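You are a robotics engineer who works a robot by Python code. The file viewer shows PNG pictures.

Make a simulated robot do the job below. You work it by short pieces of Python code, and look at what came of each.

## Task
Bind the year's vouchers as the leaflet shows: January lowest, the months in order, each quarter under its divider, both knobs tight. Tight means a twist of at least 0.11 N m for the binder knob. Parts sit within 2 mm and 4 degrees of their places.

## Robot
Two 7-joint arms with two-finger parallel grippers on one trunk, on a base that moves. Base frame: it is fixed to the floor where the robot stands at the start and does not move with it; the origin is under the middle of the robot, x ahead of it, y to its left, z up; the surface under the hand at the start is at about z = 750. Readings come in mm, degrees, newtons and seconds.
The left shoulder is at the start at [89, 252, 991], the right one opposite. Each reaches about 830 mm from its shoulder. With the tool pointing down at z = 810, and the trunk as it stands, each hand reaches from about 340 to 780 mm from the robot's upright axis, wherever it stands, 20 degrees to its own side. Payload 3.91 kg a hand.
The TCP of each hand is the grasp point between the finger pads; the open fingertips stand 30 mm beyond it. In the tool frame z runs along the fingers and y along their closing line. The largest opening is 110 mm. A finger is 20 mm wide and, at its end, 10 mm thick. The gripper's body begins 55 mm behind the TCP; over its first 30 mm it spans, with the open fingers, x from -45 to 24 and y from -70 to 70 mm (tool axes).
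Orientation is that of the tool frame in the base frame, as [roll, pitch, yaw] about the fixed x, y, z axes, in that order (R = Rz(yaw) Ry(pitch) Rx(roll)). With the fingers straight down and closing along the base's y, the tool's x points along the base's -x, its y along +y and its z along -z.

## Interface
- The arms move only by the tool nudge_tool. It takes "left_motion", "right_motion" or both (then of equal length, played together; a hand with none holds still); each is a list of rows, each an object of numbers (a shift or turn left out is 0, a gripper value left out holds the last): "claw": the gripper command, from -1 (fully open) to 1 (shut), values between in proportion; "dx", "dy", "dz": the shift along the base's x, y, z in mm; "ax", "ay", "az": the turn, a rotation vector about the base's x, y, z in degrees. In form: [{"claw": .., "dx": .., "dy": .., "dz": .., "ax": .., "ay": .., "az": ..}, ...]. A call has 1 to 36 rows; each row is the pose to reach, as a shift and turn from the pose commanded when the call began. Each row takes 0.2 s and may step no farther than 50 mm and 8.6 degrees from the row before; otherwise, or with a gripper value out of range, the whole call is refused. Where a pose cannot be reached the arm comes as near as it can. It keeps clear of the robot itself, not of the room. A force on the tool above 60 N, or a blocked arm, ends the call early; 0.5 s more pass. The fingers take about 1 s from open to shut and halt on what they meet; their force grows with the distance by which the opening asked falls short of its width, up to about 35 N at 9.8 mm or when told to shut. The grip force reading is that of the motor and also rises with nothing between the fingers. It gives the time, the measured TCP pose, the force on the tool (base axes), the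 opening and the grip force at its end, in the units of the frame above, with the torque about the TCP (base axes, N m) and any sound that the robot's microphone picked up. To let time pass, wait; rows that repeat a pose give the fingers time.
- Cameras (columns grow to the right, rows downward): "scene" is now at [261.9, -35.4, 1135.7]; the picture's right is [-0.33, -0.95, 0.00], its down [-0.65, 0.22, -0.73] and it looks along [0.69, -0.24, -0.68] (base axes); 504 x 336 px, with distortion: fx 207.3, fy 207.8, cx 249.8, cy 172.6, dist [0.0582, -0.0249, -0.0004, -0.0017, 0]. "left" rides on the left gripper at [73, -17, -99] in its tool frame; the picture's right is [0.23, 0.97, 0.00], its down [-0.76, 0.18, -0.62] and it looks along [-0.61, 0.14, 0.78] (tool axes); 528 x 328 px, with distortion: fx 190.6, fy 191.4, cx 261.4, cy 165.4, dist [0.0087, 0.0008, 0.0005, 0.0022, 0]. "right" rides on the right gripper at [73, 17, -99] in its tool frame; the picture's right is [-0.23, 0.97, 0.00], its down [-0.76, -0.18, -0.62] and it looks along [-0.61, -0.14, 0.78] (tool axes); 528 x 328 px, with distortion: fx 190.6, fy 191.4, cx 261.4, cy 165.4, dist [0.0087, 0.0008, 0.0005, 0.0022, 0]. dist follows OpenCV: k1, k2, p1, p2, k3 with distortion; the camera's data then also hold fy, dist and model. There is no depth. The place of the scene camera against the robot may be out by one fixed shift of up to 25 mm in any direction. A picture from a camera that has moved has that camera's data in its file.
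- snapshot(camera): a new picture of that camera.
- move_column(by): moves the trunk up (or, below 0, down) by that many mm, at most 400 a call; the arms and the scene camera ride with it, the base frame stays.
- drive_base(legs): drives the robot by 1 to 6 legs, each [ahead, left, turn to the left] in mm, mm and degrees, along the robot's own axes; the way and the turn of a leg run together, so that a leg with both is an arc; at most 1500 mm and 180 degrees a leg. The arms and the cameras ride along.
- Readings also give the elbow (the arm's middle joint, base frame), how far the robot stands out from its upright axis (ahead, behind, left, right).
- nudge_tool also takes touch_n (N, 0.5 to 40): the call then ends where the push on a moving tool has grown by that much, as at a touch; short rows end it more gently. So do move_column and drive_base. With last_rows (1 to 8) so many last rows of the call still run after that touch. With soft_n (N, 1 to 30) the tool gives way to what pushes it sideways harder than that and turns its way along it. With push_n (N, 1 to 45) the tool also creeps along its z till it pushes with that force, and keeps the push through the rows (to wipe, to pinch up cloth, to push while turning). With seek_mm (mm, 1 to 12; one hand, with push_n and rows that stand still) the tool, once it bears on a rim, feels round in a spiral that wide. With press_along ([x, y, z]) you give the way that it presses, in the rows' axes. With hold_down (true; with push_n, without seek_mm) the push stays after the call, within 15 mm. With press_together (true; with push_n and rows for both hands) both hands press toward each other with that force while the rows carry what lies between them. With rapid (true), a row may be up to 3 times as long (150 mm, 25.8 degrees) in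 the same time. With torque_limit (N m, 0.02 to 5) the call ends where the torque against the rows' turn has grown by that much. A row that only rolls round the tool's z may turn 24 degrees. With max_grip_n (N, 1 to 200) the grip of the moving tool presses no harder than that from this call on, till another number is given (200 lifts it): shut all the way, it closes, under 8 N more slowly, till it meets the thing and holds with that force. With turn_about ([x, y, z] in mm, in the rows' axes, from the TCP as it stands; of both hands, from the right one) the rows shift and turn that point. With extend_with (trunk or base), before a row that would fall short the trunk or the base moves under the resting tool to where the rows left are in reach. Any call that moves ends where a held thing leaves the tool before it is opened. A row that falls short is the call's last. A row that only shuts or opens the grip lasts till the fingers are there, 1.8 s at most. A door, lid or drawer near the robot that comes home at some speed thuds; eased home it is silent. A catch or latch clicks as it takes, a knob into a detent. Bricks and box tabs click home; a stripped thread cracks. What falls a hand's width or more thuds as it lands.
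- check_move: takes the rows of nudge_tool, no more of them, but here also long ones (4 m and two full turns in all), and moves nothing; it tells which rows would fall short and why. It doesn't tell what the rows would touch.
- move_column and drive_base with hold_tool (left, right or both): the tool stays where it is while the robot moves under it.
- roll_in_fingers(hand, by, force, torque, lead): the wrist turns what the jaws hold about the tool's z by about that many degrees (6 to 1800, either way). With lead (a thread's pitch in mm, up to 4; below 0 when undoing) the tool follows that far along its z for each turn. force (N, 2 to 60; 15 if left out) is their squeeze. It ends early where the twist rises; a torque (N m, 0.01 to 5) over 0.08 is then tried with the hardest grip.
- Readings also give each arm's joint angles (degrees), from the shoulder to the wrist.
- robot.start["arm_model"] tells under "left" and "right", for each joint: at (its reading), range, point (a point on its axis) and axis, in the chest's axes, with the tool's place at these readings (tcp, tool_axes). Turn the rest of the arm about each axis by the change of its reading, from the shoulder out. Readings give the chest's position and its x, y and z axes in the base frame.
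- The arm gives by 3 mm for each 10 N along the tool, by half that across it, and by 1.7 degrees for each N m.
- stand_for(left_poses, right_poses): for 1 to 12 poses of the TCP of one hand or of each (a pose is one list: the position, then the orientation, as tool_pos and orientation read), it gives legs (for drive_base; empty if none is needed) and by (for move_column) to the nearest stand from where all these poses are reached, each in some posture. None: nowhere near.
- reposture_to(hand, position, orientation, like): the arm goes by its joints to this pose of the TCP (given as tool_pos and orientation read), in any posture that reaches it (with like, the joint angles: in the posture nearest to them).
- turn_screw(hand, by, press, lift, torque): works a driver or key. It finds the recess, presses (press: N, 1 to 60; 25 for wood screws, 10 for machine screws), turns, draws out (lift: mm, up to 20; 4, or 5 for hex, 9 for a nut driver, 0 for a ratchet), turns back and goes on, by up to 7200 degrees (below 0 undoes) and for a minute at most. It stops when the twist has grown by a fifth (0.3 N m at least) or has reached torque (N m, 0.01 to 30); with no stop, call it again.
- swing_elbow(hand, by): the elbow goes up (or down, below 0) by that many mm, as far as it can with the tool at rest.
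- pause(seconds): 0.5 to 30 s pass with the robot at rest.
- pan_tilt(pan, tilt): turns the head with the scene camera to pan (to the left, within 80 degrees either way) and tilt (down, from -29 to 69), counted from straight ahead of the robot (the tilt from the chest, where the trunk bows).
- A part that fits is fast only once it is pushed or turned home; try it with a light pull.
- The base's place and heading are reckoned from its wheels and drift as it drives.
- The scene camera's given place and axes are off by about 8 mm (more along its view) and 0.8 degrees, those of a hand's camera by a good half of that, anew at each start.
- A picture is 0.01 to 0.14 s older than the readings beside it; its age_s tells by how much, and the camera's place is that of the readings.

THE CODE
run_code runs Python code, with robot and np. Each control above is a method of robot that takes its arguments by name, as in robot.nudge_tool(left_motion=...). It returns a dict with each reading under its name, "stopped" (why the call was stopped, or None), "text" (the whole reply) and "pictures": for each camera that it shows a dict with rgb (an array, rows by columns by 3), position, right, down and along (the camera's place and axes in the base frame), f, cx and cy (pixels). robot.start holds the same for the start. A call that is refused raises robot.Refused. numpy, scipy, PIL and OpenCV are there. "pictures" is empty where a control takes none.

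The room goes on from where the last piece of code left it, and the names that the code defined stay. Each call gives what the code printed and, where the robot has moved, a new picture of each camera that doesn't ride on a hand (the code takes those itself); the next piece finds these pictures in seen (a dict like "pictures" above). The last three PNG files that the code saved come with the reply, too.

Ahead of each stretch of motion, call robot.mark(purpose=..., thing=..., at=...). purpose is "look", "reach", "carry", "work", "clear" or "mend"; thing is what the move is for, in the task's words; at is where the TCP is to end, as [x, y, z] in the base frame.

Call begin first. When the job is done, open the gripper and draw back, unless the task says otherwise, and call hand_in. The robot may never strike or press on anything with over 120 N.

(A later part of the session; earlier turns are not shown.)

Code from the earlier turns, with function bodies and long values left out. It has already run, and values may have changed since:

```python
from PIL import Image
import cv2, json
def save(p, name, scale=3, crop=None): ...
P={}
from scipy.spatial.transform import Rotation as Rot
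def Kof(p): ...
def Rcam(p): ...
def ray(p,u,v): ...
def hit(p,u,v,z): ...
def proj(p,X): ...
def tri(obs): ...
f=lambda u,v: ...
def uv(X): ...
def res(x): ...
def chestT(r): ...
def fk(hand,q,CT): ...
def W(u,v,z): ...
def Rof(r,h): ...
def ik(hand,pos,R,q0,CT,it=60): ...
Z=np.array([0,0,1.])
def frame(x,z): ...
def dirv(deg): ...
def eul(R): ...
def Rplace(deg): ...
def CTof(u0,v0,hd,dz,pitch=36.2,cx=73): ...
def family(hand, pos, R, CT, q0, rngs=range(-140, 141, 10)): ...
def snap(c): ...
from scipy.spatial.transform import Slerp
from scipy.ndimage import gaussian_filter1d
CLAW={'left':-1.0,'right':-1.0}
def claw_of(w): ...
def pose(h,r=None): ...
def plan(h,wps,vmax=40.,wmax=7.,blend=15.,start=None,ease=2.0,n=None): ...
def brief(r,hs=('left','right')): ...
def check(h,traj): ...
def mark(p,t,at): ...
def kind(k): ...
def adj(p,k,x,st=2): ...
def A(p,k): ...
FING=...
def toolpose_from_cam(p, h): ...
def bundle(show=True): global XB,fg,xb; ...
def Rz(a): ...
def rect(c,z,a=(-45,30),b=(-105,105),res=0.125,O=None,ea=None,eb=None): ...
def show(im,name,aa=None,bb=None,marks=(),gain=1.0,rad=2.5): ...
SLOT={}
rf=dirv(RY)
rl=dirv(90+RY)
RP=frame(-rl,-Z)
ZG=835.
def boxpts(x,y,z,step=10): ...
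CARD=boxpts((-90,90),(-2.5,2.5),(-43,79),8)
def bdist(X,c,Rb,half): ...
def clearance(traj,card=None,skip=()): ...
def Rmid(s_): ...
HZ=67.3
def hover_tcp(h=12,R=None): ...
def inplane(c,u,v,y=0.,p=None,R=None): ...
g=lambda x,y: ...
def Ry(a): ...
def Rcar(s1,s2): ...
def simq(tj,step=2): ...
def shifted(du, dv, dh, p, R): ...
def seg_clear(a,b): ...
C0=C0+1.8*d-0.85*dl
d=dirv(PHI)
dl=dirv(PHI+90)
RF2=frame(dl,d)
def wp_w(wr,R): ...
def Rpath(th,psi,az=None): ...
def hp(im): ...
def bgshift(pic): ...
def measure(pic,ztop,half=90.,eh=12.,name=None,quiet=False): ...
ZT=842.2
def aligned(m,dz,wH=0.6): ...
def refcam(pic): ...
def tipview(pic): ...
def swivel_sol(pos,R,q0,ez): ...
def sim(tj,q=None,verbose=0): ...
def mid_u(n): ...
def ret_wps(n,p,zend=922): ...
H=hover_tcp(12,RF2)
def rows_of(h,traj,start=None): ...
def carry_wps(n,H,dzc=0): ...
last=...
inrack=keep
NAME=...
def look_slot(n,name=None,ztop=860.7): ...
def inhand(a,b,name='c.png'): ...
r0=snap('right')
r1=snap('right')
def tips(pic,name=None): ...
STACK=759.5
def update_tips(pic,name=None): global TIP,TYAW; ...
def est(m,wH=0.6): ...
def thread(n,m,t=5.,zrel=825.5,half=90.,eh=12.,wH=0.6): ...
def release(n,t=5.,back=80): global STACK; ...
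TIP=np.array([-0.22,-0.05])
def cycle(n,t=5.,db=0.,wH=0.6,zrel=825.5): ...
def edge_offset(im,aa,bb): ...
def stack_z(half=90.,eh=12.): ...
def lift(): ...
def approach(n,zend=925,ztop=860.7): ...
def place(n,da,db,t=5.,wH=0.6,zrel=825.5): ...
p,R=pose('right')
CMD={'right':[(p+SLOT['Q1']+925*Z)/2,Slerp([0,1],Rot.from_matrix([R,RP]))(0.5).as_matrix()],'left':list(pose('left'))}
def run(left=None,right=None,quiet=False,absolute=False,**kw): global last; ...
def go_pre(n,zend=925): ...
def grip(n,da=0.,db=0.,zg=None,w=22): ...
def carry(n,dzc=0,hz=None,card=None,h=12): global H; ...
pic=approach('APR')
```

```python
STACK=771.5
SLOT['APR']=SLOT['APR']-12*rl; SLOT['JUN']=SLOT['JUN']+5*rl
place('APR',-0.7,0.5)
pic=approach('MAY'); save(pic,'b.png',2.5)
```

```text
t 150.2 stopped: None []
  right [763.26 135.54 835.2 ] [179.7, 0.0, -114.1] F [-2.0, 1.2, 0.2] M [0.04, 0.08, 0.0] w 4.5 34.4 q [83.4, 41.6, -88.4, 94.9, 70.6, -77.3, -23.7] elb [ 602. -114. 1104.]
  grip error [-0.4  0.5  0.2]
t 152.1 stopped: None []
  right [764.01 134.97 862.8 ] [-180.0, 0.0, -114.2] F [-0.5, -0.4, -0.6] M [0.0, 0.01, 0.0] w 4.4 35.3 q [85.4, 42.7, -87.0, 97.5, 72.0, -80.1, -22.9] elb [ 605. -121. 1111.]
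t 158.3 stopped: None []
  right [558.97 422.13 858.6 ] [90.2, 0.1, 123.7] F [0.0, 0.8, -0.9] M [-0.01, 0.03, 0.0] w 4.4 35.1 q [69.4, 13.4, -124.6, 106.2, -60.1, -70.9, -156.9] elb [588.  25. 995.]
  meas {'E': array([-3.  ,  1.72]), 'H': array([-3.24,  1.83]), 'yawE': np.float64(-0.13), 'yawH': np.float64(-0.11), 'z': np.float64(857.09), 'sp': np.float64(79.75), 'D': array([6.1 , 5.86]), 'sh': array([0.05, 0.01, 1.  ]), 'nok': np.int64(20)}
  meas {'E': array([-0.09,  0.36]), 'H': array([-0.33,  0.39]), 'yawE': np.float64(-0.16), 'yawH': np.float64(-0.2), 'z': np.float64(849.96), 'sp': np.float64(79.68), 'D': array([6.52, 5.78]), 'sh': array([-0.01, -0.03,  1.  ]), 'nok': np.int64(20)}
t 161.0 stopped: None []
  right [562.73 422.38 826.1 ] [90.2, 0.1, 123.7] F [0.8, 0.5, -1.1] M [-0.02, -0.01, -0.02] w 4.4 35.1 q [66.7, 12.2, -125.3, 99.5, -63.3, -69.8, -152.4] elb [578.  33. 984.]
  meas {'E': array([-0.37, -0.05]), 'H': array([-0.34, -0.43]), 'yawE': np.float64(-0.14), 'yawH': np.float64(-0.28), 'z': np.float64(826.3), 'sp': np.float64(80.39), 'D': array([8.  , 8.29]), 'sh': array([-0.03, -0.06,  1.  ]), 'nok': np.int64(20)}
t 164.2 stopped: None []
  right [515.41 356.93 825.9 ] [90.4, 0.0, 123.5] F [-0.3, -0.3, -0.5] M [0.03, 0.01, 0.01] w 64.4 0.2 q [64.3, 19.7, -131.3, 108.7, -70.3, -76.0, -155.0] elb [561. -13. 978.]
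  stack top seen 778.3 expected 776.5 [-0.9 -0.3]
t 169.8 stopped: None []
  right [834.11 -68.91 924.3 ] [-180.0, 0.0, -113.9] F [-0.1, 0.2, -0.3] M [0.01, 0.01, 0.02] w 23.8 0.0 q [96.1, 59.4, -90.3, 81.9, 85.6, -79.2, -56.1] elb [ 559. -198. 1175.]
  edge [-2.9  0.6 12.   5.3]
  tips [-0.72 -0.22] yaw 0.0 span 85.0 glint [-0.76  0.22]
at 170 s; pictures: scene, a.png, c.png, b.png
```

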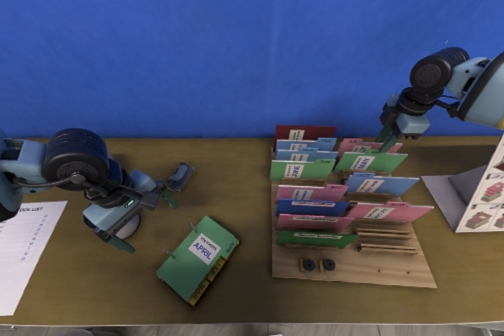

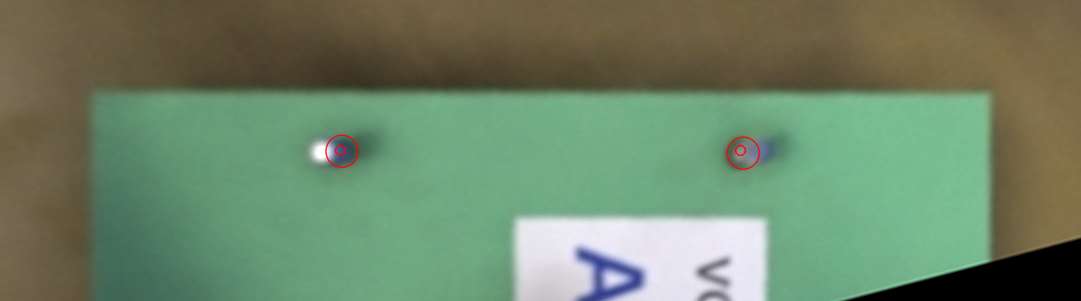

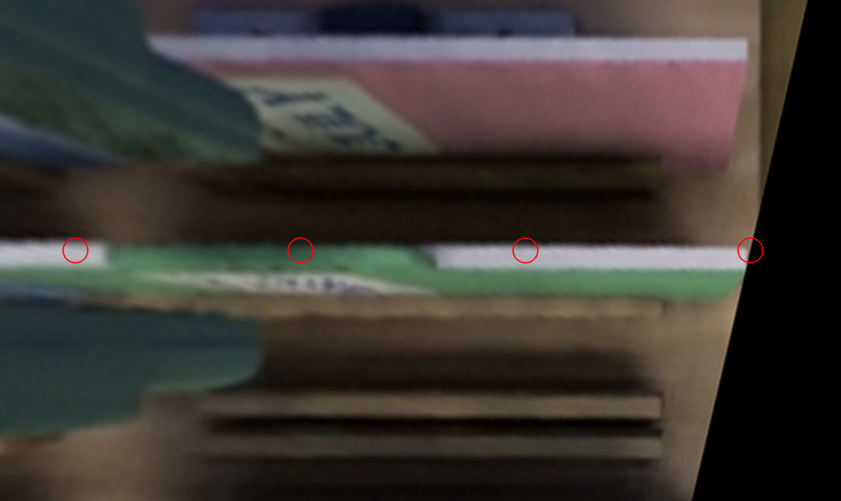

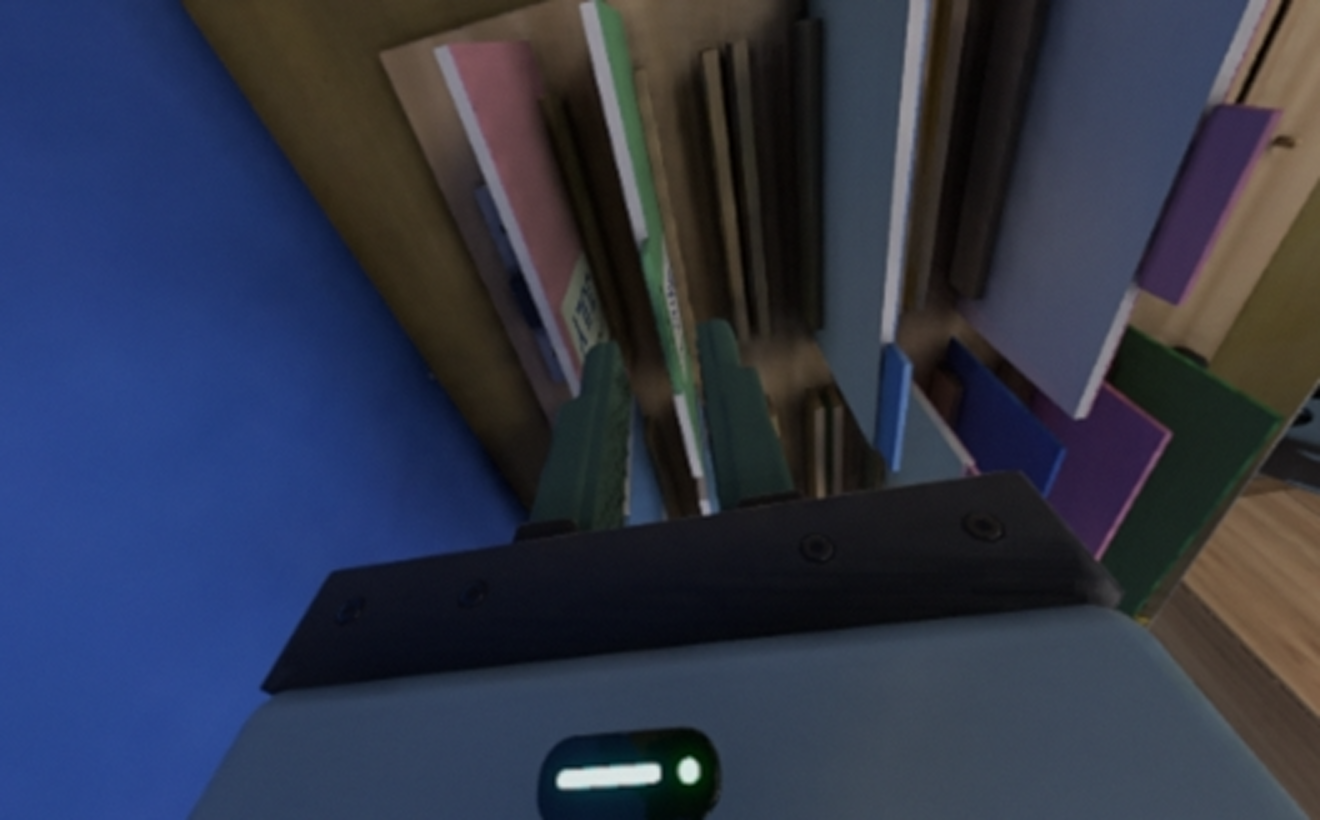

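```python
P['barA']=pic
place('MAY',-1.2,0.5)
pic=approach('JUN')
```

```text
t 172.0 stopped: None []
  right [833.68 -67.79 833.4 ] [-180.0, 0.0, -113.9] F [0.6, -0.1, -0.1] M [-0.03, 0.02, -0.01] w 4.7 34.7 q [88.1, 54.7, -93.1, 74.2, 84.0, -68.7, -58.0] elb [ 574. -178. 1138.]
  grip error [ 0.1 -0.2 -1.6]
t 173.6 stopped: None []
  right [834.23 -66.41 861.2 ] [-180.0, 0.0, -113.9] F [-0.2, -0.2, -1.0] M [-0.01, 0.0, -0.01] w 4.7 35.1 q [90.2, 56.5, -92.0, 77.2, 84.1, -71.9, -57.2] elb [ 567. -186. 1149.]
t 179.7 stopped: None []
  right [559.11 420.9  859.5 ] [90.0, -0.1, 123.8] F [-0.7, 0.4, -0.5] M [0.02, -0.03, 0.02] w 4.7 34.9 q [71.3, 12.0, -127.0, 106.2, -59.1, -73.1, -155.3] elb [ 594.   35. 1002.]
  meas {'E': array([-3.07,  3.13]), 'H': array([-3.38,  3.23]), 'yawE': np.float64(-0.04), 'yawH': np.float64(-0.06), 'z': np.float64(858.74), 'sp': np.float64(79.65), 'D': array([5.99, 5.69]), 'sh': array([-0.01, -0.09,  1.  ]), 'nok': np.int64(20)}
  meas {'E': array([ 0.1 , -0.61]), 'H': array([-0.17, -0.7 ]), 'yawE': np.float64(-0.1), 'yawH': np.float64(-0.14), 'z': np.float64(848.92), 'sp': np.float64(79.53), 'D': array([6.93, 5.75]), 'sh': array([-0.02, -0.04,  1.  ]), 'nok': np.int64(20)}
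t 182.6 stopped: None []
  right [562.37 421.07 825.6 ] [90.1, -0.2, 123.8] F [-0.2, -0.2, 0.0] M [-0.03, 0.04, 0.01] w 4.7 34.8 q [68.5, 11.0, -127.8, 99.2, -62.3, -71.8, -150.5] elb [583.  42. 992.]
  meas {'E': array([-0.71, -0.55]), 'H': array([-0.65, -0.95]), 'yawE': np.float64(-0.02), 'yawH': np.float64(-0.22), 'z': np.float64(826.08), 'sp': np.float64(80.44), 'D': array([8.07, 8.07]), 'sh': array([-0.01, -0.05,  1.  ]), 'nok': np.int64(20)}
t 185.6 stopped: None []
  right [515.38 356.16 825.5 ] [90.3, -0.2, 123.8] F [0.1, -0.1, 0.1] M [-0.05, -0.04, 0.0] w 52.8 0.1 q [64.0, 20.0, -130.9, 108.5, -70.9, -75.6, -154.6] elb [561. -14. 977.]
  stack top seen 783.3 expected 781.5 [-1.2 -0.1]
t 191.1 stopped: None []
  right [806.67 150.24 924.8 ] [179.8, -0.2, -114.1] F [0.0, -0.3, -0.1] M [0.02, 0.03, 0.01] w 23.7 0.1 q [92.9, 38.4, -85.1, 90.3, 78.5, -86.1, -27.0] elb [ 629.  -97. 1140.]
  edge [-2.2 -0.4  6.   5.6]
  tips [-0.72 -0.21] yaw 0.06 span 85.1 glint [-0.8   0.21]
at 191 s; pictures: scene, a.png, b.png, c.png
```

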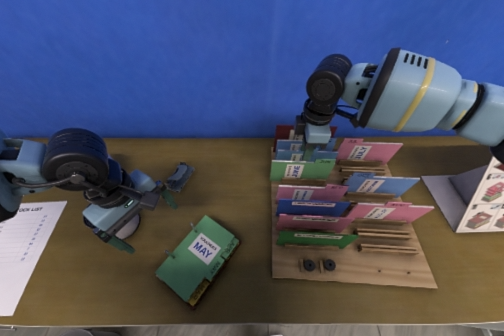

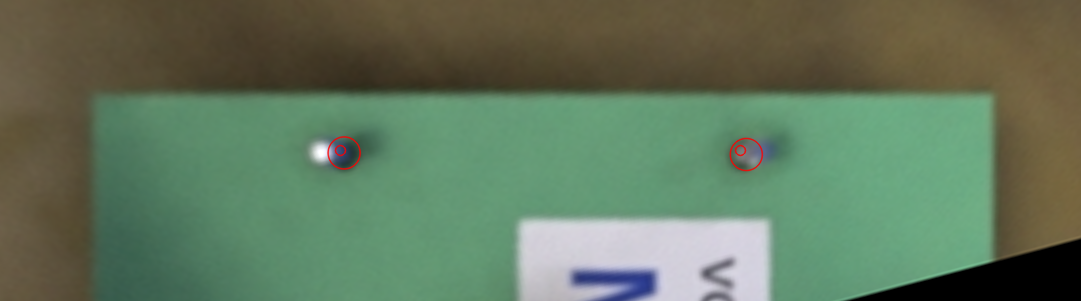

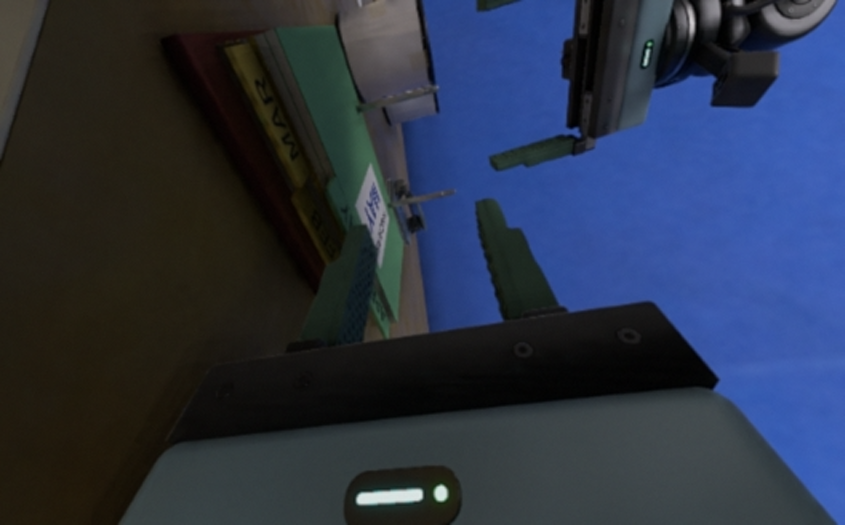

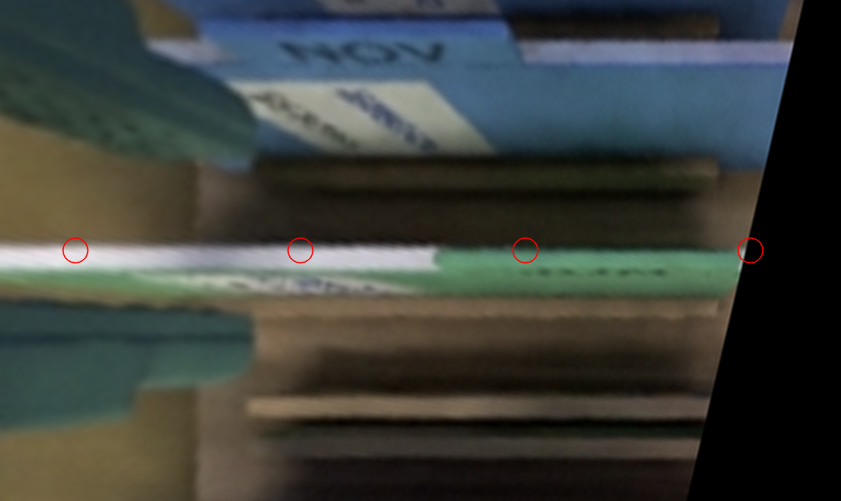

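```python
HOFF=2.0*d-2.5*dl
def carry(n,dzc=0,hz=None,card=None,h=12):
    global H
    H=np.r_[C0[:2]+TIP[0]*d[:2]+TIP[1]*dl[:2],843+2.5+h]-(hz or HZ)*d+HOFF
    inrack.discard(n); p,R=pose('right'); wps=carry_wps(n,H,dzc); wps[0]=(np.r_[p[:2],wps[0][0][2]],R,None)
    tj=plan('right',wps,vmax=55,wmax=11.5,blend=22)
    ck=check('right',tj); cl_=clearance(tj,CARD if card is None else card)
    assert ck.startswith('every') and cl_[0][1][0]>8,(ck,cl_)
    run(right=tj,rapid=True,absolute=True); assert last['stopped'] is None
place('JUN',-1.5,-0.3)
pic=approach('Q2')
```

```text
t 193.7 stopped: None []
  right [805.48 149.14 834.1 ] [179.8, -0.2, -114.0] F [-1.4, 0.2, -0.6] M [0.02, 0.0, 0.0] w 4.8 35.5 q [85.4, 35.4, -88.7, 83.0, 73.3, -76.8, -29.5] elb [ 622.  -82. 1106.]
  grip error [-0.1  0.3 -0.9]
t 195.3 stopped: None []
  right [805.64 148.99 862.2 ] [179.8, -0.2, -114.0] F [1.2, 0.2, -3.4] M [-0.17, -0.18, -0.09] w 5.5 0.1 q [87.4, 36.6, -87.4, 85.9, 74.5, -79.8, -28.6] elb [ 624.  -88. 1115.]
t 201.5 stopped: None []
  right [562.99 422.26 857.7 ] [90.2, -0.2, 123.5] F [0.1, 0.1, -1.4] M [-0.01, 0.02, 0.02] w 4.4 34.9 q [69.6, 13.4, -124.4, 105.8, -60.3, -70.6, -156.3] elb [588.  27. 994.]
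  meas {'E': array([ 2.17, -1.2 ]), 'H': array([ 2.19, -1.53]), 'yawE': np.float64(0.09), 'yawH': np.float64(0.13), 'z': np.float64(857.08), 'sp': np.float64(80.72), 'D': array([9.27, 8.87]), 'sh': array([ 0.09, -0.1 ,  1.  ]), 'nok': np.int64(14)}
  meas {'E': array([-0.  ,  0.26]), 'H': array([ 0.03, -0.01]), 'yawE': np.float64(-0.37), 'yawH': np.float64(-0.4), 'z': np.float64(850.26), 'sp': np.float64(80.45), 'D': array([9.5 , 8.99]), 'sh': array([-0.05, -0.05,  1.  ]), 'nok': np.int64(15)}
  meas {'E': array([-0.77, -0.12]), 'H': array([-0.76, -0.31]), 'yawE': np.float64(0.2), 'yawH': np.float64(0.22), 'z': np.float64(850.05), 'sp': np.float64(80.71), 'D': array([9.3 , 8.91]), 'sh': array([-0.07, -0.05,  1.  ]), 'nok': np.int64(15)}
t 204.4 stopped: stopped in row 4 (right hand): the force on the tool changed by as much as was asked; the commanded pose now lies on the row's line, as far along as the tool got []
  right [559.01 420.33 848.4 ] [89.5, -0.1, 123.5] F [-0.1, 0.2, 0.6] M [0.02, -0.05, 0.02] w 4.4 34.6 q [68.4, 13.3, -124.8, 104.0, -62.3, -70.8, -155.0] elb [584.  27. 989.]
  meas {'E': array([ 2.62, -1.07]), 'H': array([ 2.66, -1.05]), 'yawE': np.float64(-2.4), 'yawH': np.float64(-2.22), 'z': np.float64(848.85), 'sp': np.float64(80.36), 'D': array([9.28, 9.13]), 'sh': array([-0.05,  0.09,  1.  ]), 'nok': np.int64(18)}
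Traceback (most recent call last):
  File "code61", line 11, in <module>
    place('JUN',-1.5,-0.3)
    ~~~~~^^^^^^^^^^^^^^^^^
  File "code57", line 27, in place
    ok=thread(n,m,t,zrel,wH=wH); assert ok,'not threaded'
                                        ^^
AssertionError: not threaded
at 204 s; pictures: scene, a.png
```

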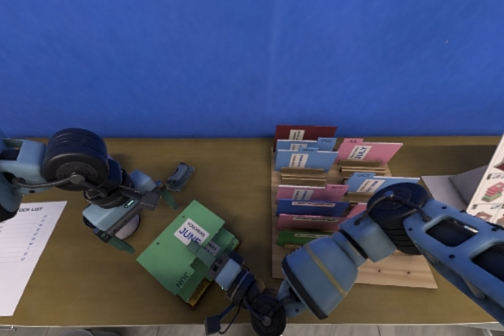

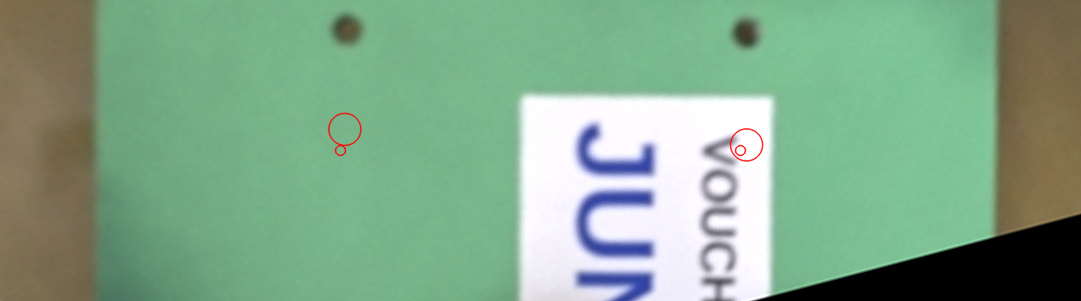

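```python
p,R=pose('right'); mark('mend',NAME['JUN'],p-24*d+5*Z)
run(right=plan('right',[(p+6*Z,RF2,1.0),(p+7*Z-24.3*d+0.9*dl,RF2,1.0)],vmax=14,blend=3))
p,R=pose('right'); m=measure(snap('left'),p[2]+0.5,name='a.png')
```

```text
t 205.7 stopped: None []
  right [545.4  400.33 854.9 ] [90.7, 0.0, 124.1] F [-0.6, 0.1, -0.1] M [-0.07, 0.04, -0.01] w 4.4 35.0 q [68.4, 16.3, -126.1, 109.4, -62.6, -71.9, -157.8] elb [582.  11. 992.]
  meas {'E': array([-0.18,  0.72]), 'H': array([-0.44,  0.8 ]), 'yawE': np.float64(0.04), 'yawH': np.float64(0.04), 'z': np.float64(854.08), 'sp': np.float64(79.47), 'D': array([5.93, 5.74]), 'sh': array([0.01, 0.02, 1.  ]), 'nok': np.int64(20)}
at 206 s; pictures: scene, a.png
```

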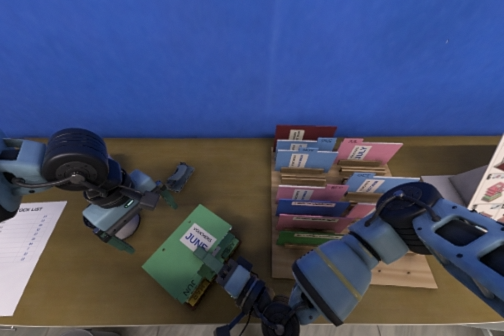

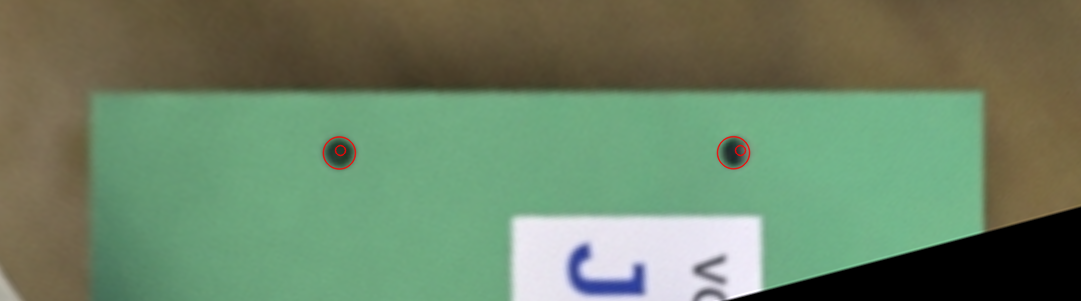

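```python
def good(m): return m['nok']>=17 and (m['D']>5).all() and (m['D']<7.6).all() and abs(m['sp']-79.8)<0.8 and np.abs(m['H']-m['E']+[0.27,0]).max()<0.6
def thread(n,m,t=5.,zrel=825.5,half=90.,eh=12.,wH=0.6):
    assert good(m),'holes unclear'
    p,R=pose('right'); pn,Rn=aligned(m,ZT+2+t-m['z'],wH); assert np.linalg.norm((pn-p)[:2])<12 and -20<(pn-p)[2]<0
    mark('carry',NAME[n],np.r_[pn[:2],zrel])
    run(right=[(p+(pn-p)*[0.8,0.8,0.4],Rn,1.0),(p+(pn-p)*[1,1,0.85],Rn,1.0),(pn,Rn,1.0)],quiet=True)
    for k in range(3):
        p,R=pose('right'); m=measure(snap('left'),p[2]+0.5+(t-5)/2,half,eh,name='a.png',quiet=True); assert good(m),m
        ab,yw=est(m,wH); err=np.linalg.norm(ab-TIP)+abs(np.radians(yw))*40; print('  off',(ab-TIP).round(2),round(yw,2),'z',round(m['z'],1))
        pn,Rn=aligned(m,0,wH)
        if err<1.0 or k==2: break
        run(right=[(pn,Rn,1.0)],quiet=True)
    assert err<1.2
    D=p[2]-zrel; ks=[k for k in (1.2,3,5.5,8.5,12.5,17.5) if k<D-1]+[D]
    Rn=Slerp([0,1],Rot.from_matrix([R,Rn]))(0.6).as_matrix(); pn=p+(pn-p)*0.8
    run(right=[(pn-k*Z,Rn,1.0) for k in ks],touch_n=5)
    p,R=pose('right'); m=measure(snap('left'),p[2]+0.5+(t-5)/2,half,eh,name='a.png',quiet=True); print('  threaded at',m['E'].round(1),round(m['z'],1))
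    return last['stopped'] is None and abs(m['z']-(p[2]-0.3+(t-5)/2))<2.5
def grip(n,da=0.,db=0.,zg=None,w=22):
    G=SLOT[n]+da*rf+db*rl+(zg or ZG)*Z
    mark('reach',NAME[n],G)
    tj=plan('right',[(G+50*Z,RP,claw_of(w)),(G,RP,claw_of(w))],vmax=30,blend=8); run(right=tj,quiet=True,absolute=True); assert last['stopped'] is None,last['stopped']
    p,R=pose('right'); run(right=[(p,R,1.0)]*3); print('  grip error',uv(pose('right')[0]-G).round(1)); assert last['right_grasp_force']>30,'grip slack'
def lift():
    global R0pic,R1pic
    R0pic=snap('right'); p,R=pose('right'); run(right=[(p+k*Z,R,1.0) for k in (2,7,12,17,22,27)],touch_n=10); R1pic=snap('right')
    e0,e1=topedge(R0pic),topedge(R1pic); print('  in hand',e0.round(1),e1.round(1))
    assert last['stopped'] is None,'caught in slot'; assert last['right_grasp_force']>30,'grip slack'; assert np.abs(e1-e0).max()<1.2,'slipped'
def topedge(pic):
    out=[]
    for row in (8,30,55):
        pr=pic['rgb'][row-2:row+3].astype(float); x0_=int(197+row*0.33)
        g=np.linalg.norm(gaussian_filter1d(pr[2],1,axis=0,order=1),axis=1)[x0_-6:x0_+10]; w=np.maximum(g-0.5*g.max(),0); out.append(x0_-6+(w@np.arange(len(w)))/w.sum())
    return np.array(out)
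print(topedge(P['r15']),topedge(P['r17']),topedge(r0),topedge(r1),topedge(P['right12']),topedge(P['r14']),topedge(snap('right')))
ok=thread('JUN',m); assert ok
release('JUN',back=62); save(snap('right'),'b.png',1.6); assert abs(stack_z()-STACK)<3
```

```text
[199.62 206.97 215.15] [199.77 206.97 215.22] [199.34 206.39 214.4 ] [198.78 206.03 214.09] [198.81 205.99 214.01] [197.87 203.53 218.9 ] [206.1  209.43 224.  ]
  off [-0.61 -0.2 ] -0.03 z 849.7
t 208.4 stopped: None []
  right [548.04 400.15 827.  ] [90.7, 0.0, 124.1] F [-0.2, -0.3, -1.1] M [-0.04, 0.02, 0.03] w 4.4 34.8 q [66.0, 15.4, -126.8, 103.5, -65.6, -71.1, -153.7] elb [573.  13. 980.]
  threaded at [-0.4 -0.5] 825.9
t 211.0 stopped: None []
  right [509.2  349.02 827.3 ] [90.7, 0.1, 124.0] F [-0.8, 0.6, 0.2] M [0.01, -0.03, -0.05] w 46.4 0.1 q [62.0, 22.6, -129.0, 110.1, -72.8, -73.3, -156.5] elb [551. -31. 971.]
  stack top seen 788.3 expected 786.5 [-1.  -0.7]
at 211 s; pictures: scene, a.png, b.png
```

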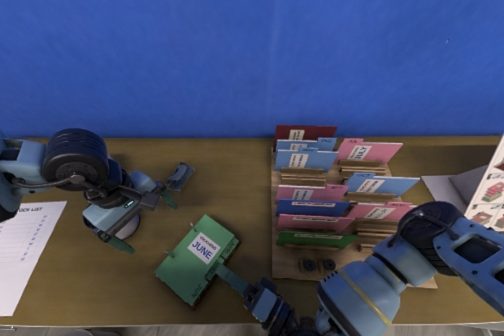

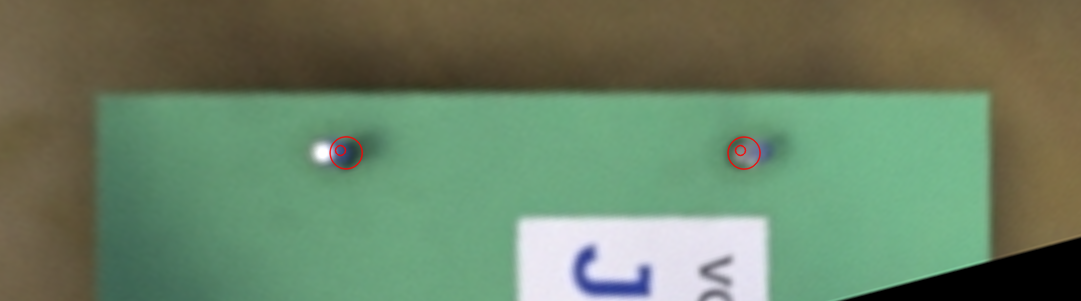

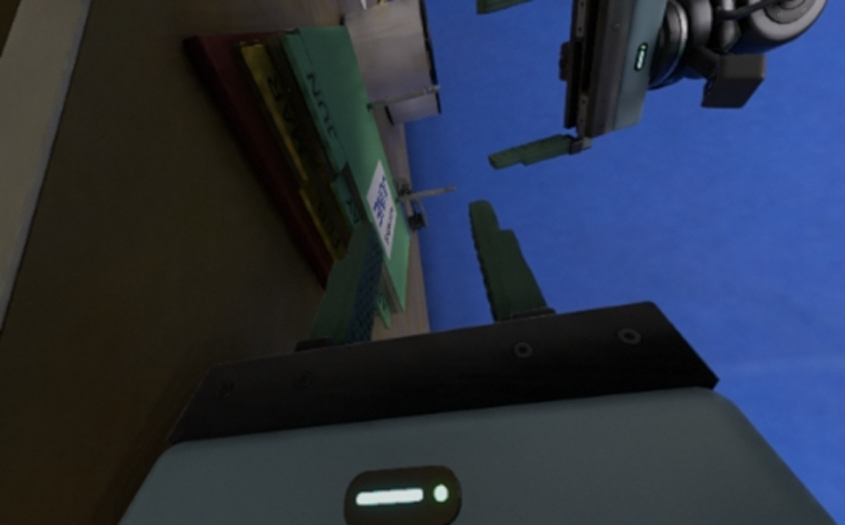

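```python
pic=approach('Q2')
```

```text
t 216.5 stopped: None []
  right [597.77 144.63 923.9 ] [-179.8, 0.0, -114.0] F [0.1, 0.1, -0.6] M [0.01, -0.05, 0.03] w 23.4 0.0 q [78.8, 51.0, -80.0, 135.7, 68.3, -93.8, 3.4] elb [ 571. -162. 1104.]
  edge [-2.  -0.5 13.   2.7]
  tips [-0.67 -0.31] yaw 0.0 span 85.2 glint [-0.74  0.21]
at 217 s; pictures: scene, c.png
```

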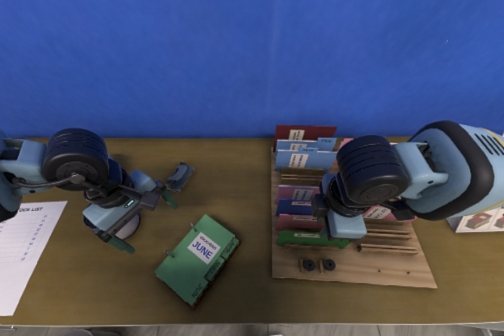

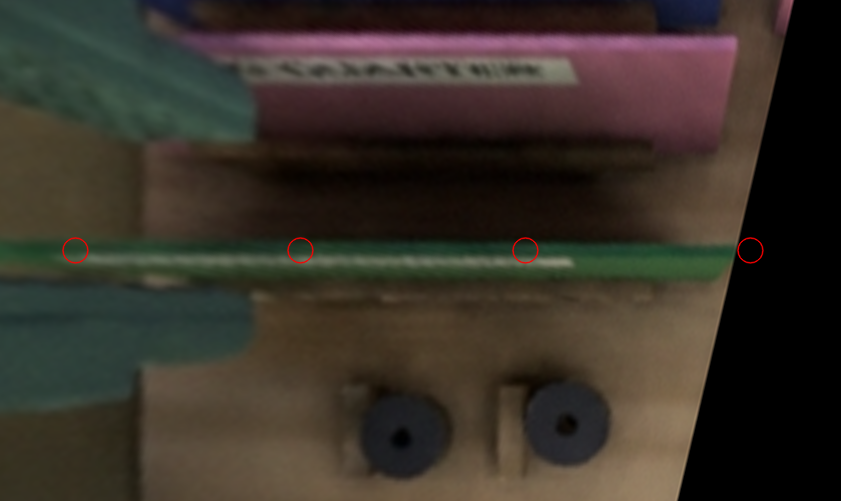

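```python
place('Q2',0.4,1.5,t=2.,wH=0.4)
pic=approach('JUL'); P['barB']=pic; save(pic,'b.png',2.5)
```

```text
t 219.1 stopped: None []
  right [596.43 144.77 834.8 ] [179.7, 0.0, -113.9] F [-3.9, 2.1, 0.6] M [0.13, 0.19, -0.08] w 1.9 35.2 q [70.9, 49.2, -87.2, 127.2, 56.0, -84.7, 0.0] elb [ 557. -157. 1068.]
  grip error [-1.3 -0.7 -0.2]
t 220.7 stopped: None []
  right [596.78 145.54 863.5 ] [-179.9, -0.1, -113.9] F [1.4, 0.2, 0.0] M [0.02, 0.02, 0.01] w 1.9 35.0 q [73.1, 49.8, -85.1, 130.4, 59.0, -87.8, 1.1] elb [ 561. -160. 1079.]
  in hand [202.9 210.  219. ] [202.4 207.2 217.4]
Traceback (most recent call last):
  File "code65", line 2, in <module>
    place('Q2',0.4,1.5,t=2.,wH=0.4)
    ~~~~~^^^^^^^^^^^^^^^^^^^^^^^^^^
  File "code57", line 25, in place
    mark('carry',NAME[n],H); lift(); carry(n)
                             ~~~~^^
  File "code63", line 29, in lift
    assert last['stopped'] is None,'caught in slot'; assert last['right_grasp_force']>30,'grip slack'; assert np.abs(e1-e0).max()<1.2,'slipped'
                                                                                                              ^^^^^^^^^^^^^^^^^^^^^^^
AssertionError: slipped
at 221 s; pictures: scene
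```

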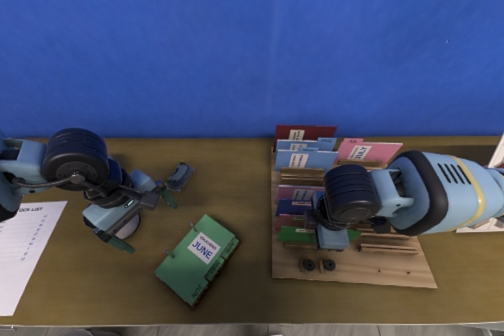

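```python
im=np.hstack([R0pic['rgb'][:215,170:330],R1pic['rgb'][:215,170:330]]); Image.fromarray(cv2.resize(np.clip(im*1.8,0,255).astype(np.uint8),None,fx=4.5,fy=4.5,interpolation=cv2.INTER_CUBIC)).save('a.png')
```

```text
at 221 s; pictures: a.png
```

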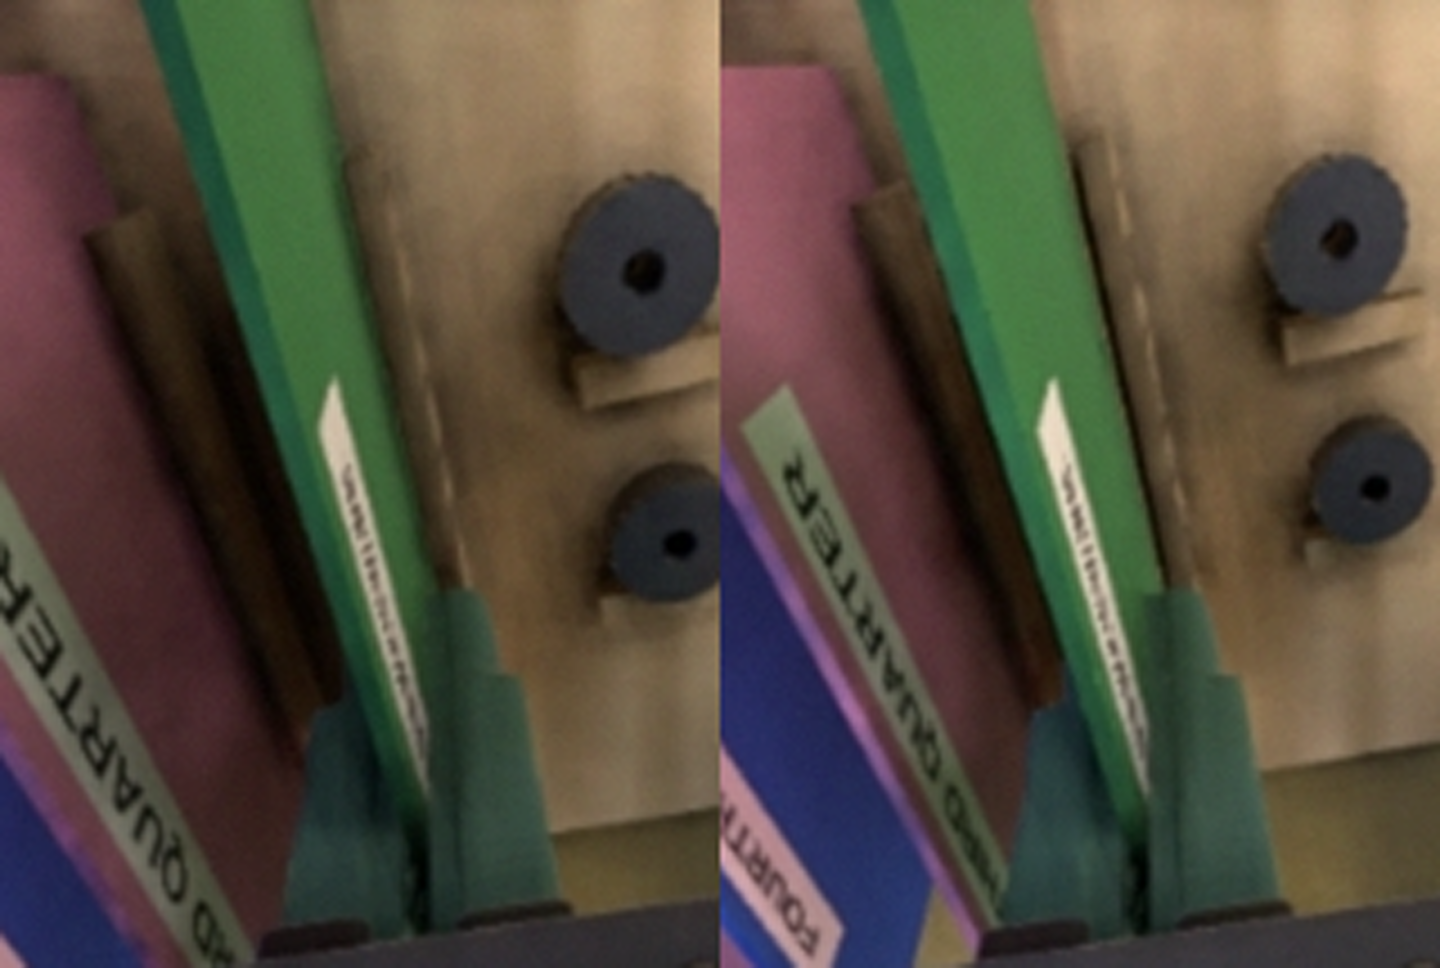

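```python
def lift():
    global R0pic,R1pic
    R0pic=snap('right'); p,R=pose('right'); run(right=[(p+k*Z,R,1.0) for k in (2,7,12,17,22,27)],touch_n=10); R1pic=snap('right')
    e0,e1=topedge(R0pic),topedge(R1pic); print('  in hand',(e1-e0).round(1))
    assert last['stopped'] is None,'caught in slot'; assert last['right_grasp_force']>30,'grip slack'; assert (e1-e0).max()<3,'slipped'
def finish(n,t=5.,wH=0.6,zrel=825.5):
    carry(n); p,R=pose('right'); m=measure(snap('left'),p[2]+0.5+(t-5)/2,name='a.png')
    ok=thread(n,m,t,zrel,wH=wH); assert ok,'not threaded'
    release(n,t); save(snap('right'),'b.png',1.6); assert abs(stack_z()-STACK)<3.5,'not lying flat?'
def place(n,da,db,t=5.,wH=0.6,zrel=825.5):
    grip(n,da,db); assert abs(last['right_grip_width']-t)<1.5
    mark('carry',NAME[n],H); lift(); finish(n,t,wH,zrel)
finish('Q2',2.,0.4)
pic=approach('JUL'); P['barB']=pic; save(pic,'b.png',2.5)
```

```text
t 226.7 stopped: None []
  right [562.33 422.01 857.  ] [90.4, 0.1, 123.9] F [0.4, 0.6, -0.2] M [-0.03, 0.01, 0.01] w 1.9 35.2 q [67.5, 15.0, -121.8, 106.1, -61.4, -67.8, -158.0] elb [583.  18. 988.]
  meas {'E': array([-1.63, -0.03]), 'H': array([-1.81,  0.05]), 'yawE': np.float64(0.11), 'yawH': np.float64(0.08), 'z': np.float64(855.27), 'sp': np.float64(79.86), 'D': array([5.98, 5.91]), 'sh': array([ 0.06, -0.1 ,  1.  ]), 'nok': np.int64(20)}
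  off [ 0.68 -1.27] -0.39 z 846.0
  off [ 0.43 -0.58] 0.09 z 845.7
t 230.1 stopped: None []
  right [562.55 422.84 824.2 ] [90.1, 0.4, 123.9] F [-0.8, -0.1, -0.4] M [-0.01, 0.05, 0.02] w 1.9 35.2 q [64.7, 13.6, -122.7, 99.2, -65.3, -67.1, -153.6] elb [567.  23. 976.]
  threaded at [-0.4 -0.3] 823.1
t 233.0 stopped: None []
  right [515.61 355.83 825.6 ] [90.1, 0.4, 123.9] F [-0.1, -0.7, -0.1] M [0.01, -0.02, 0.02] w 30.8 0.1 q [62.4, 21.6, -128.5, 108.8, -72.3, -73.2, -156.1] elb [555. -24. 972.]
  stack top seen 789.9 expected 788.5 [-0.4 -0.3]
t 238.9 stopped: None []
  right [877.26 -68.54 924.2 ] [179.9, 0.2, -114.2] F [-0.4, 0.8, 0.7] M [0.0, 0.01, 0.02] w 24.6 0.0 q [95.3, 51.9, -87.7, 67.6, 86.1, -80.5, -63.1] elb [ 588. -164. 1166.]
  edge [-0.5 -0.5  1.   6.5]
  tips [-0.76  0.06] yaw -0.08 span 84.7 glint [-0.77  0.21]
at 239 s; pictures: scene, a.png, c.png, b.png
```

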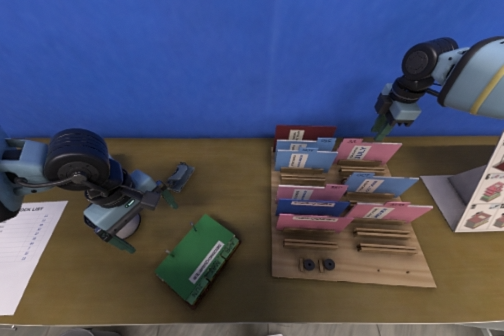

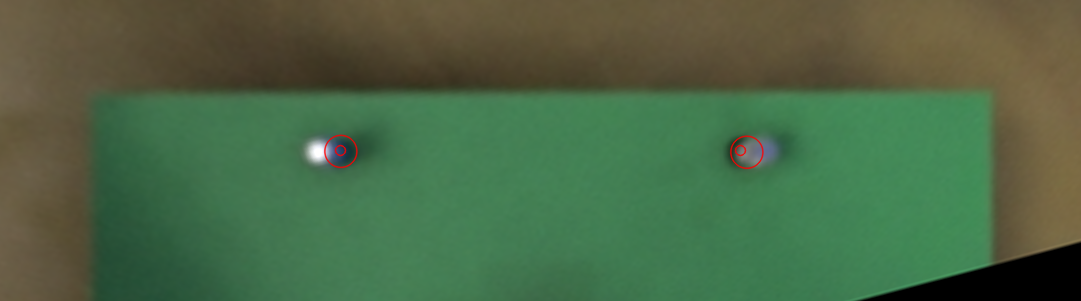

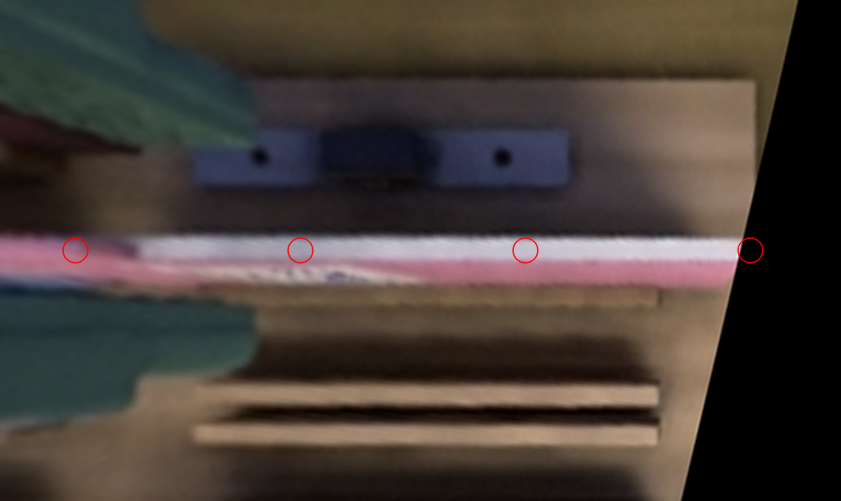

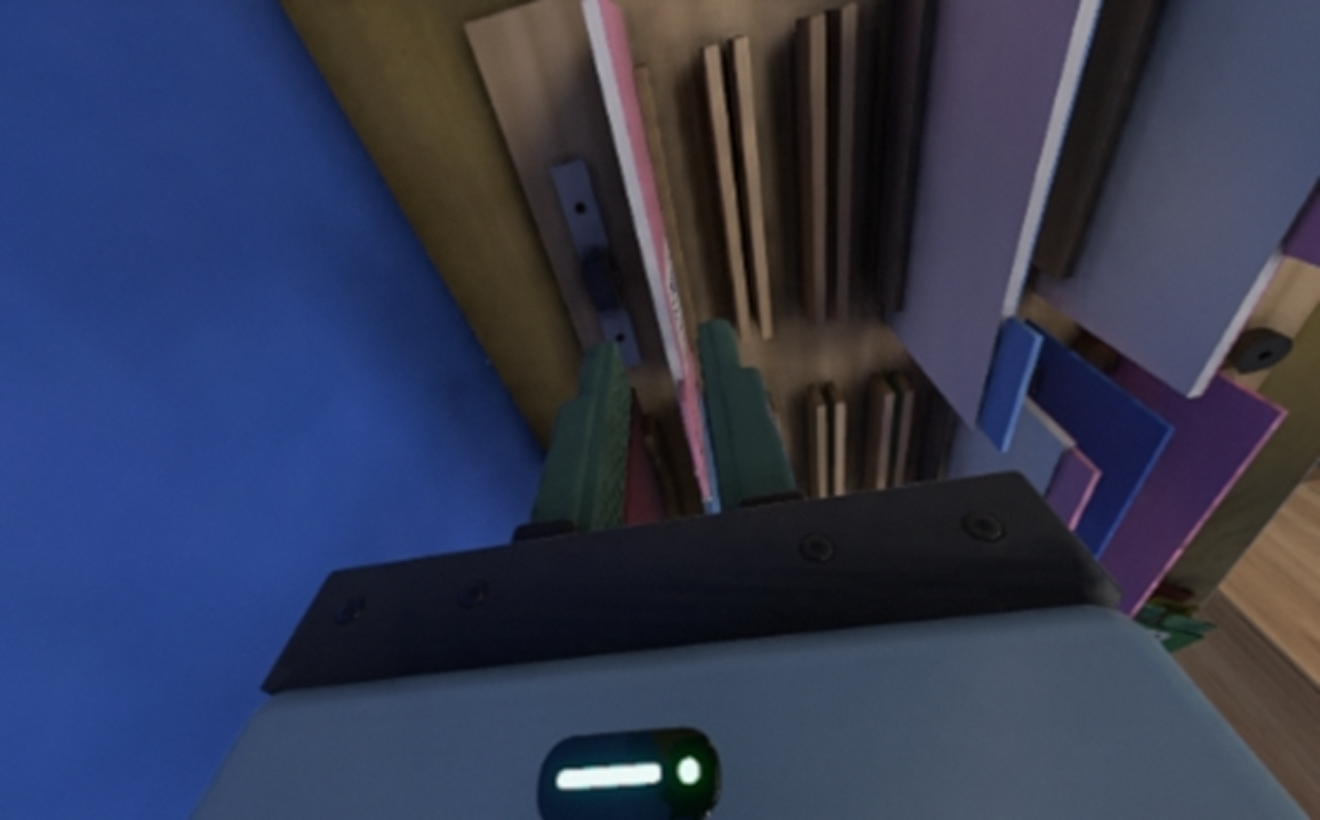

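```python
c=A(P['right3'],'r'); p3,R3=FING['right3'][0]
def onx(u,v,x=9.5):
    o,dd=ray(c,u,v); o=R3.T@(o-p3); dd=R3.T@dd; return (o+dd*(x-o[0])/dd[0]).round(1)
g=lambda x,y:((x+.5)/6-.5+150,(y+.5)/6-.5+100)
for q_ in [(1113,110),(1160,95),(1205,105),(1275,200),(1345,205),(1450,330),(1600,490)]: print(onx(*g(*q_)))
place('JUL',0.0,0.7)
pic=approach('AUG')
place('AUG',0.0,0.7)
pic=approach('SEP')
```

```text
[ 9.5 54.9 29.2]
[ 9.5 60.8 30.5]
[ 9.5 64.3 25.7]
[ 9.5 63.1  3.1]
[ 9.5 68.3 -0.2]
[  9.5  67.2 -21.5]
[  9.5  67.1 -41.3]
t 241.5 stopped: None []
  right [876.57 -68.69 835.3 ] [179.8, -0.3, -114.2] F [-0.3, 0.3, 0.9] M [0.02, -0.01, 0.01] w 4.5 35.0 q [86.3, 46.7, -87.4, 58.7, 84.0, -71.9, -66.2] elb [ 595. -144. 1126.]
  grip error [0.  1.1 0.3]
t 243.2 stopped: None []
  right [876.37 -69.3  862.  ] [179.8, -0.3, -114.2] F [0.4, -1.3, -0.7] M [0.0, -0.01, -0.05] w 4.5 35.4 q [90.5, 49.0, -89.3, 62.7, 85.3, -74.1, -64.6] elb [ 596. -150. 1142.]
  in hand [-0.  -0.1 -0. ]
t 249.3 stopped: None []
  right [562.75 421.75 858.8 ] [89.9, -0.1, 123.5] F [0.5, 0.3, -1.1] M [-0.02, 0.05, 0.04] w 4.5 35.2 q [69.4, 13.6, -124.2, 105.9, -60.6, -70.4, -156.5] elb [586.  27. 994.]
  meas {'E': array([-0.11,  0.42]), 'H': array([-0.43,  0.38]), 'yawE': np.float64(-0.37), 'yawH': np.float64(-0.46), 'z': np.float64(858.25), 'sp': np.float64(79.55), 'D': array([5.89, 5.77]), 'sh': array([-0.  ,  0.02,  1.  ]), 'nok': np.int64(20)}
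  off [ 0.05 -0.72] -0.3 z 849.1
t 252.2 stopped: None []
  right [560.79 420.15 823.  ] [90.1, -0.2, 124.1] F [-0.3, 0.7, -0.3] M [-0.02, 0.02, -0.03] w 4.5 34.9 q [66.6, 12.6, -125.3, 99.2, -64.3, -69.1, -151.7] elb [576.  29. 981.]
  threaded at [-0.5 -0. ] 824.5
t 254.5 stopped: None []
  right [517.09 356.71 823.9 ] [90.1, -0.2, 124.1] F [-0.1, -0.5, -0.2] M [-0.01, 0.01, 0.0] w 23.6 0.0 q [64.4, 19.9, -131.4, 108.3, -71.2, -75.6, -154.2] elb [561. -13. 977.]
  stack top seen 795.7 expected 793.5 [-0.9 -0.2]
t 260.2 stopped: None []
  right [667.94 -58.05 925.1 ] [-179.9, -0.2, -113.7] F [-0.4, -0.6, -0.2] M [-0.01, 0.02, 0.01] w 23.6 0.0 q [87.3, 81.7, -86.2, 122.2, 78.5, -77.8, -37.4] elb [ 453. -266. 1188.]
  edge [-3.8  1.7 14.   6. ]
  tips [-0.81 -0.41] yaw -0.05 span 85.3 glint [-0.81  0.19]
t 262.9 stopped: None []
  right [667.04 -58.5  834.3 ] [179.8, -0.2, -113.9] F [-1.8, 1.6, 0.1] M [0.04, 0.11, -0.09] w 4.5 35.1 q [80.4, 75.9, -94.2, 114.2, 70.3, -65.7, -36.2] elb [ 469. -254. 1161.]
  grip error [-0.6 -0.5 -0.7]
t 264.8 stopped: None []
  right [668.8  -57.51 861.2 ] [-179.9, -0.1, -113.9] F [-0.5, 0.3, -1.5] M [0.01, -0.02, -0.02] w 4.5 35.3 q [82.4, 78.0, -92.1, 117.1, 72.2, -69.0, -36.6] elb [ 465. -258. 1171.]
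  in hand [-0.5 -0.3 -0.1]
t 270.9 stopped: None []
  right [562.32 422.33 857.3 ] [90.0, 0.1, 123.4] F [0.0, -0.3, -0.7] M [0.01, 0.02, -0.01] w 4.5 34.6 q [70.7, 12.6, -126.0, 106.1, -59.4, -72.4, -155.9] elb [588.  32. 998.]
  meas {'E': array([ 1.96, -2.56]), 'H': array([ 1.68, -2.51]), 'yawE': np.float64(-0.89), 'yawH': np.float64(-0.85), 'z': np.float64(858.29), 'sp': np.float64(79.65), 'D': array([5.94, 5.86]), 'sh': array([0.01, 0.04, 1.  ]), 'nok': np.int64(20)}
  off [ 0.29 -0.79] 0.12 z 849.3
t 273.5 stopped: None []
  right [558.71 420.   825.3 ] [90.2, 0.1, 124.4] F [0.2, -0.5, -0.1] M [-0.04, 0.01, 0.04] w 4.5 35.0 q [67.9, 11.7, -127.4, 99.7, -63.4, -71.0, -151.3] elb [581.  38. 986.]
  threaded at [-0.8  0.2] 825.6
t 276.0 stopped: None []
  right [511.05 355.17 824.1 ] [90.2, 0.1, 124.4] F [1.2, -0.1, -0.4] M [-0.03, -0.02, 0.02] w 18.6 0.3 q [63.8, 20.6, -131.0, 108.8, -71.9, -75.0, -154.8] elb [561. -20. 974.]
  stack top seen 800.6 expected 798.5 [-0.9 -0.5]
t 281.8 stopped: None []
  right [723.45 136.22 924.8 ] [-180.0, 0.1, -113.9] F [-0.1, 0.4, 0.4] M [0.03, -0.03, 0.03] w 24.3 0.0 q [88.6, 47.4, -83.5, 111.3, 75.3, -87.5, -15.5] elb [ 598. -145. 1138.]
  edge [-2.3 -0.2  8.   5.5]
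  tips [-0.81 -0.26] yaw -0.0 span 85.2 glint [-0.84  0.21]
at 282 s; pictures: scene, a.png, b.png, c.png
```

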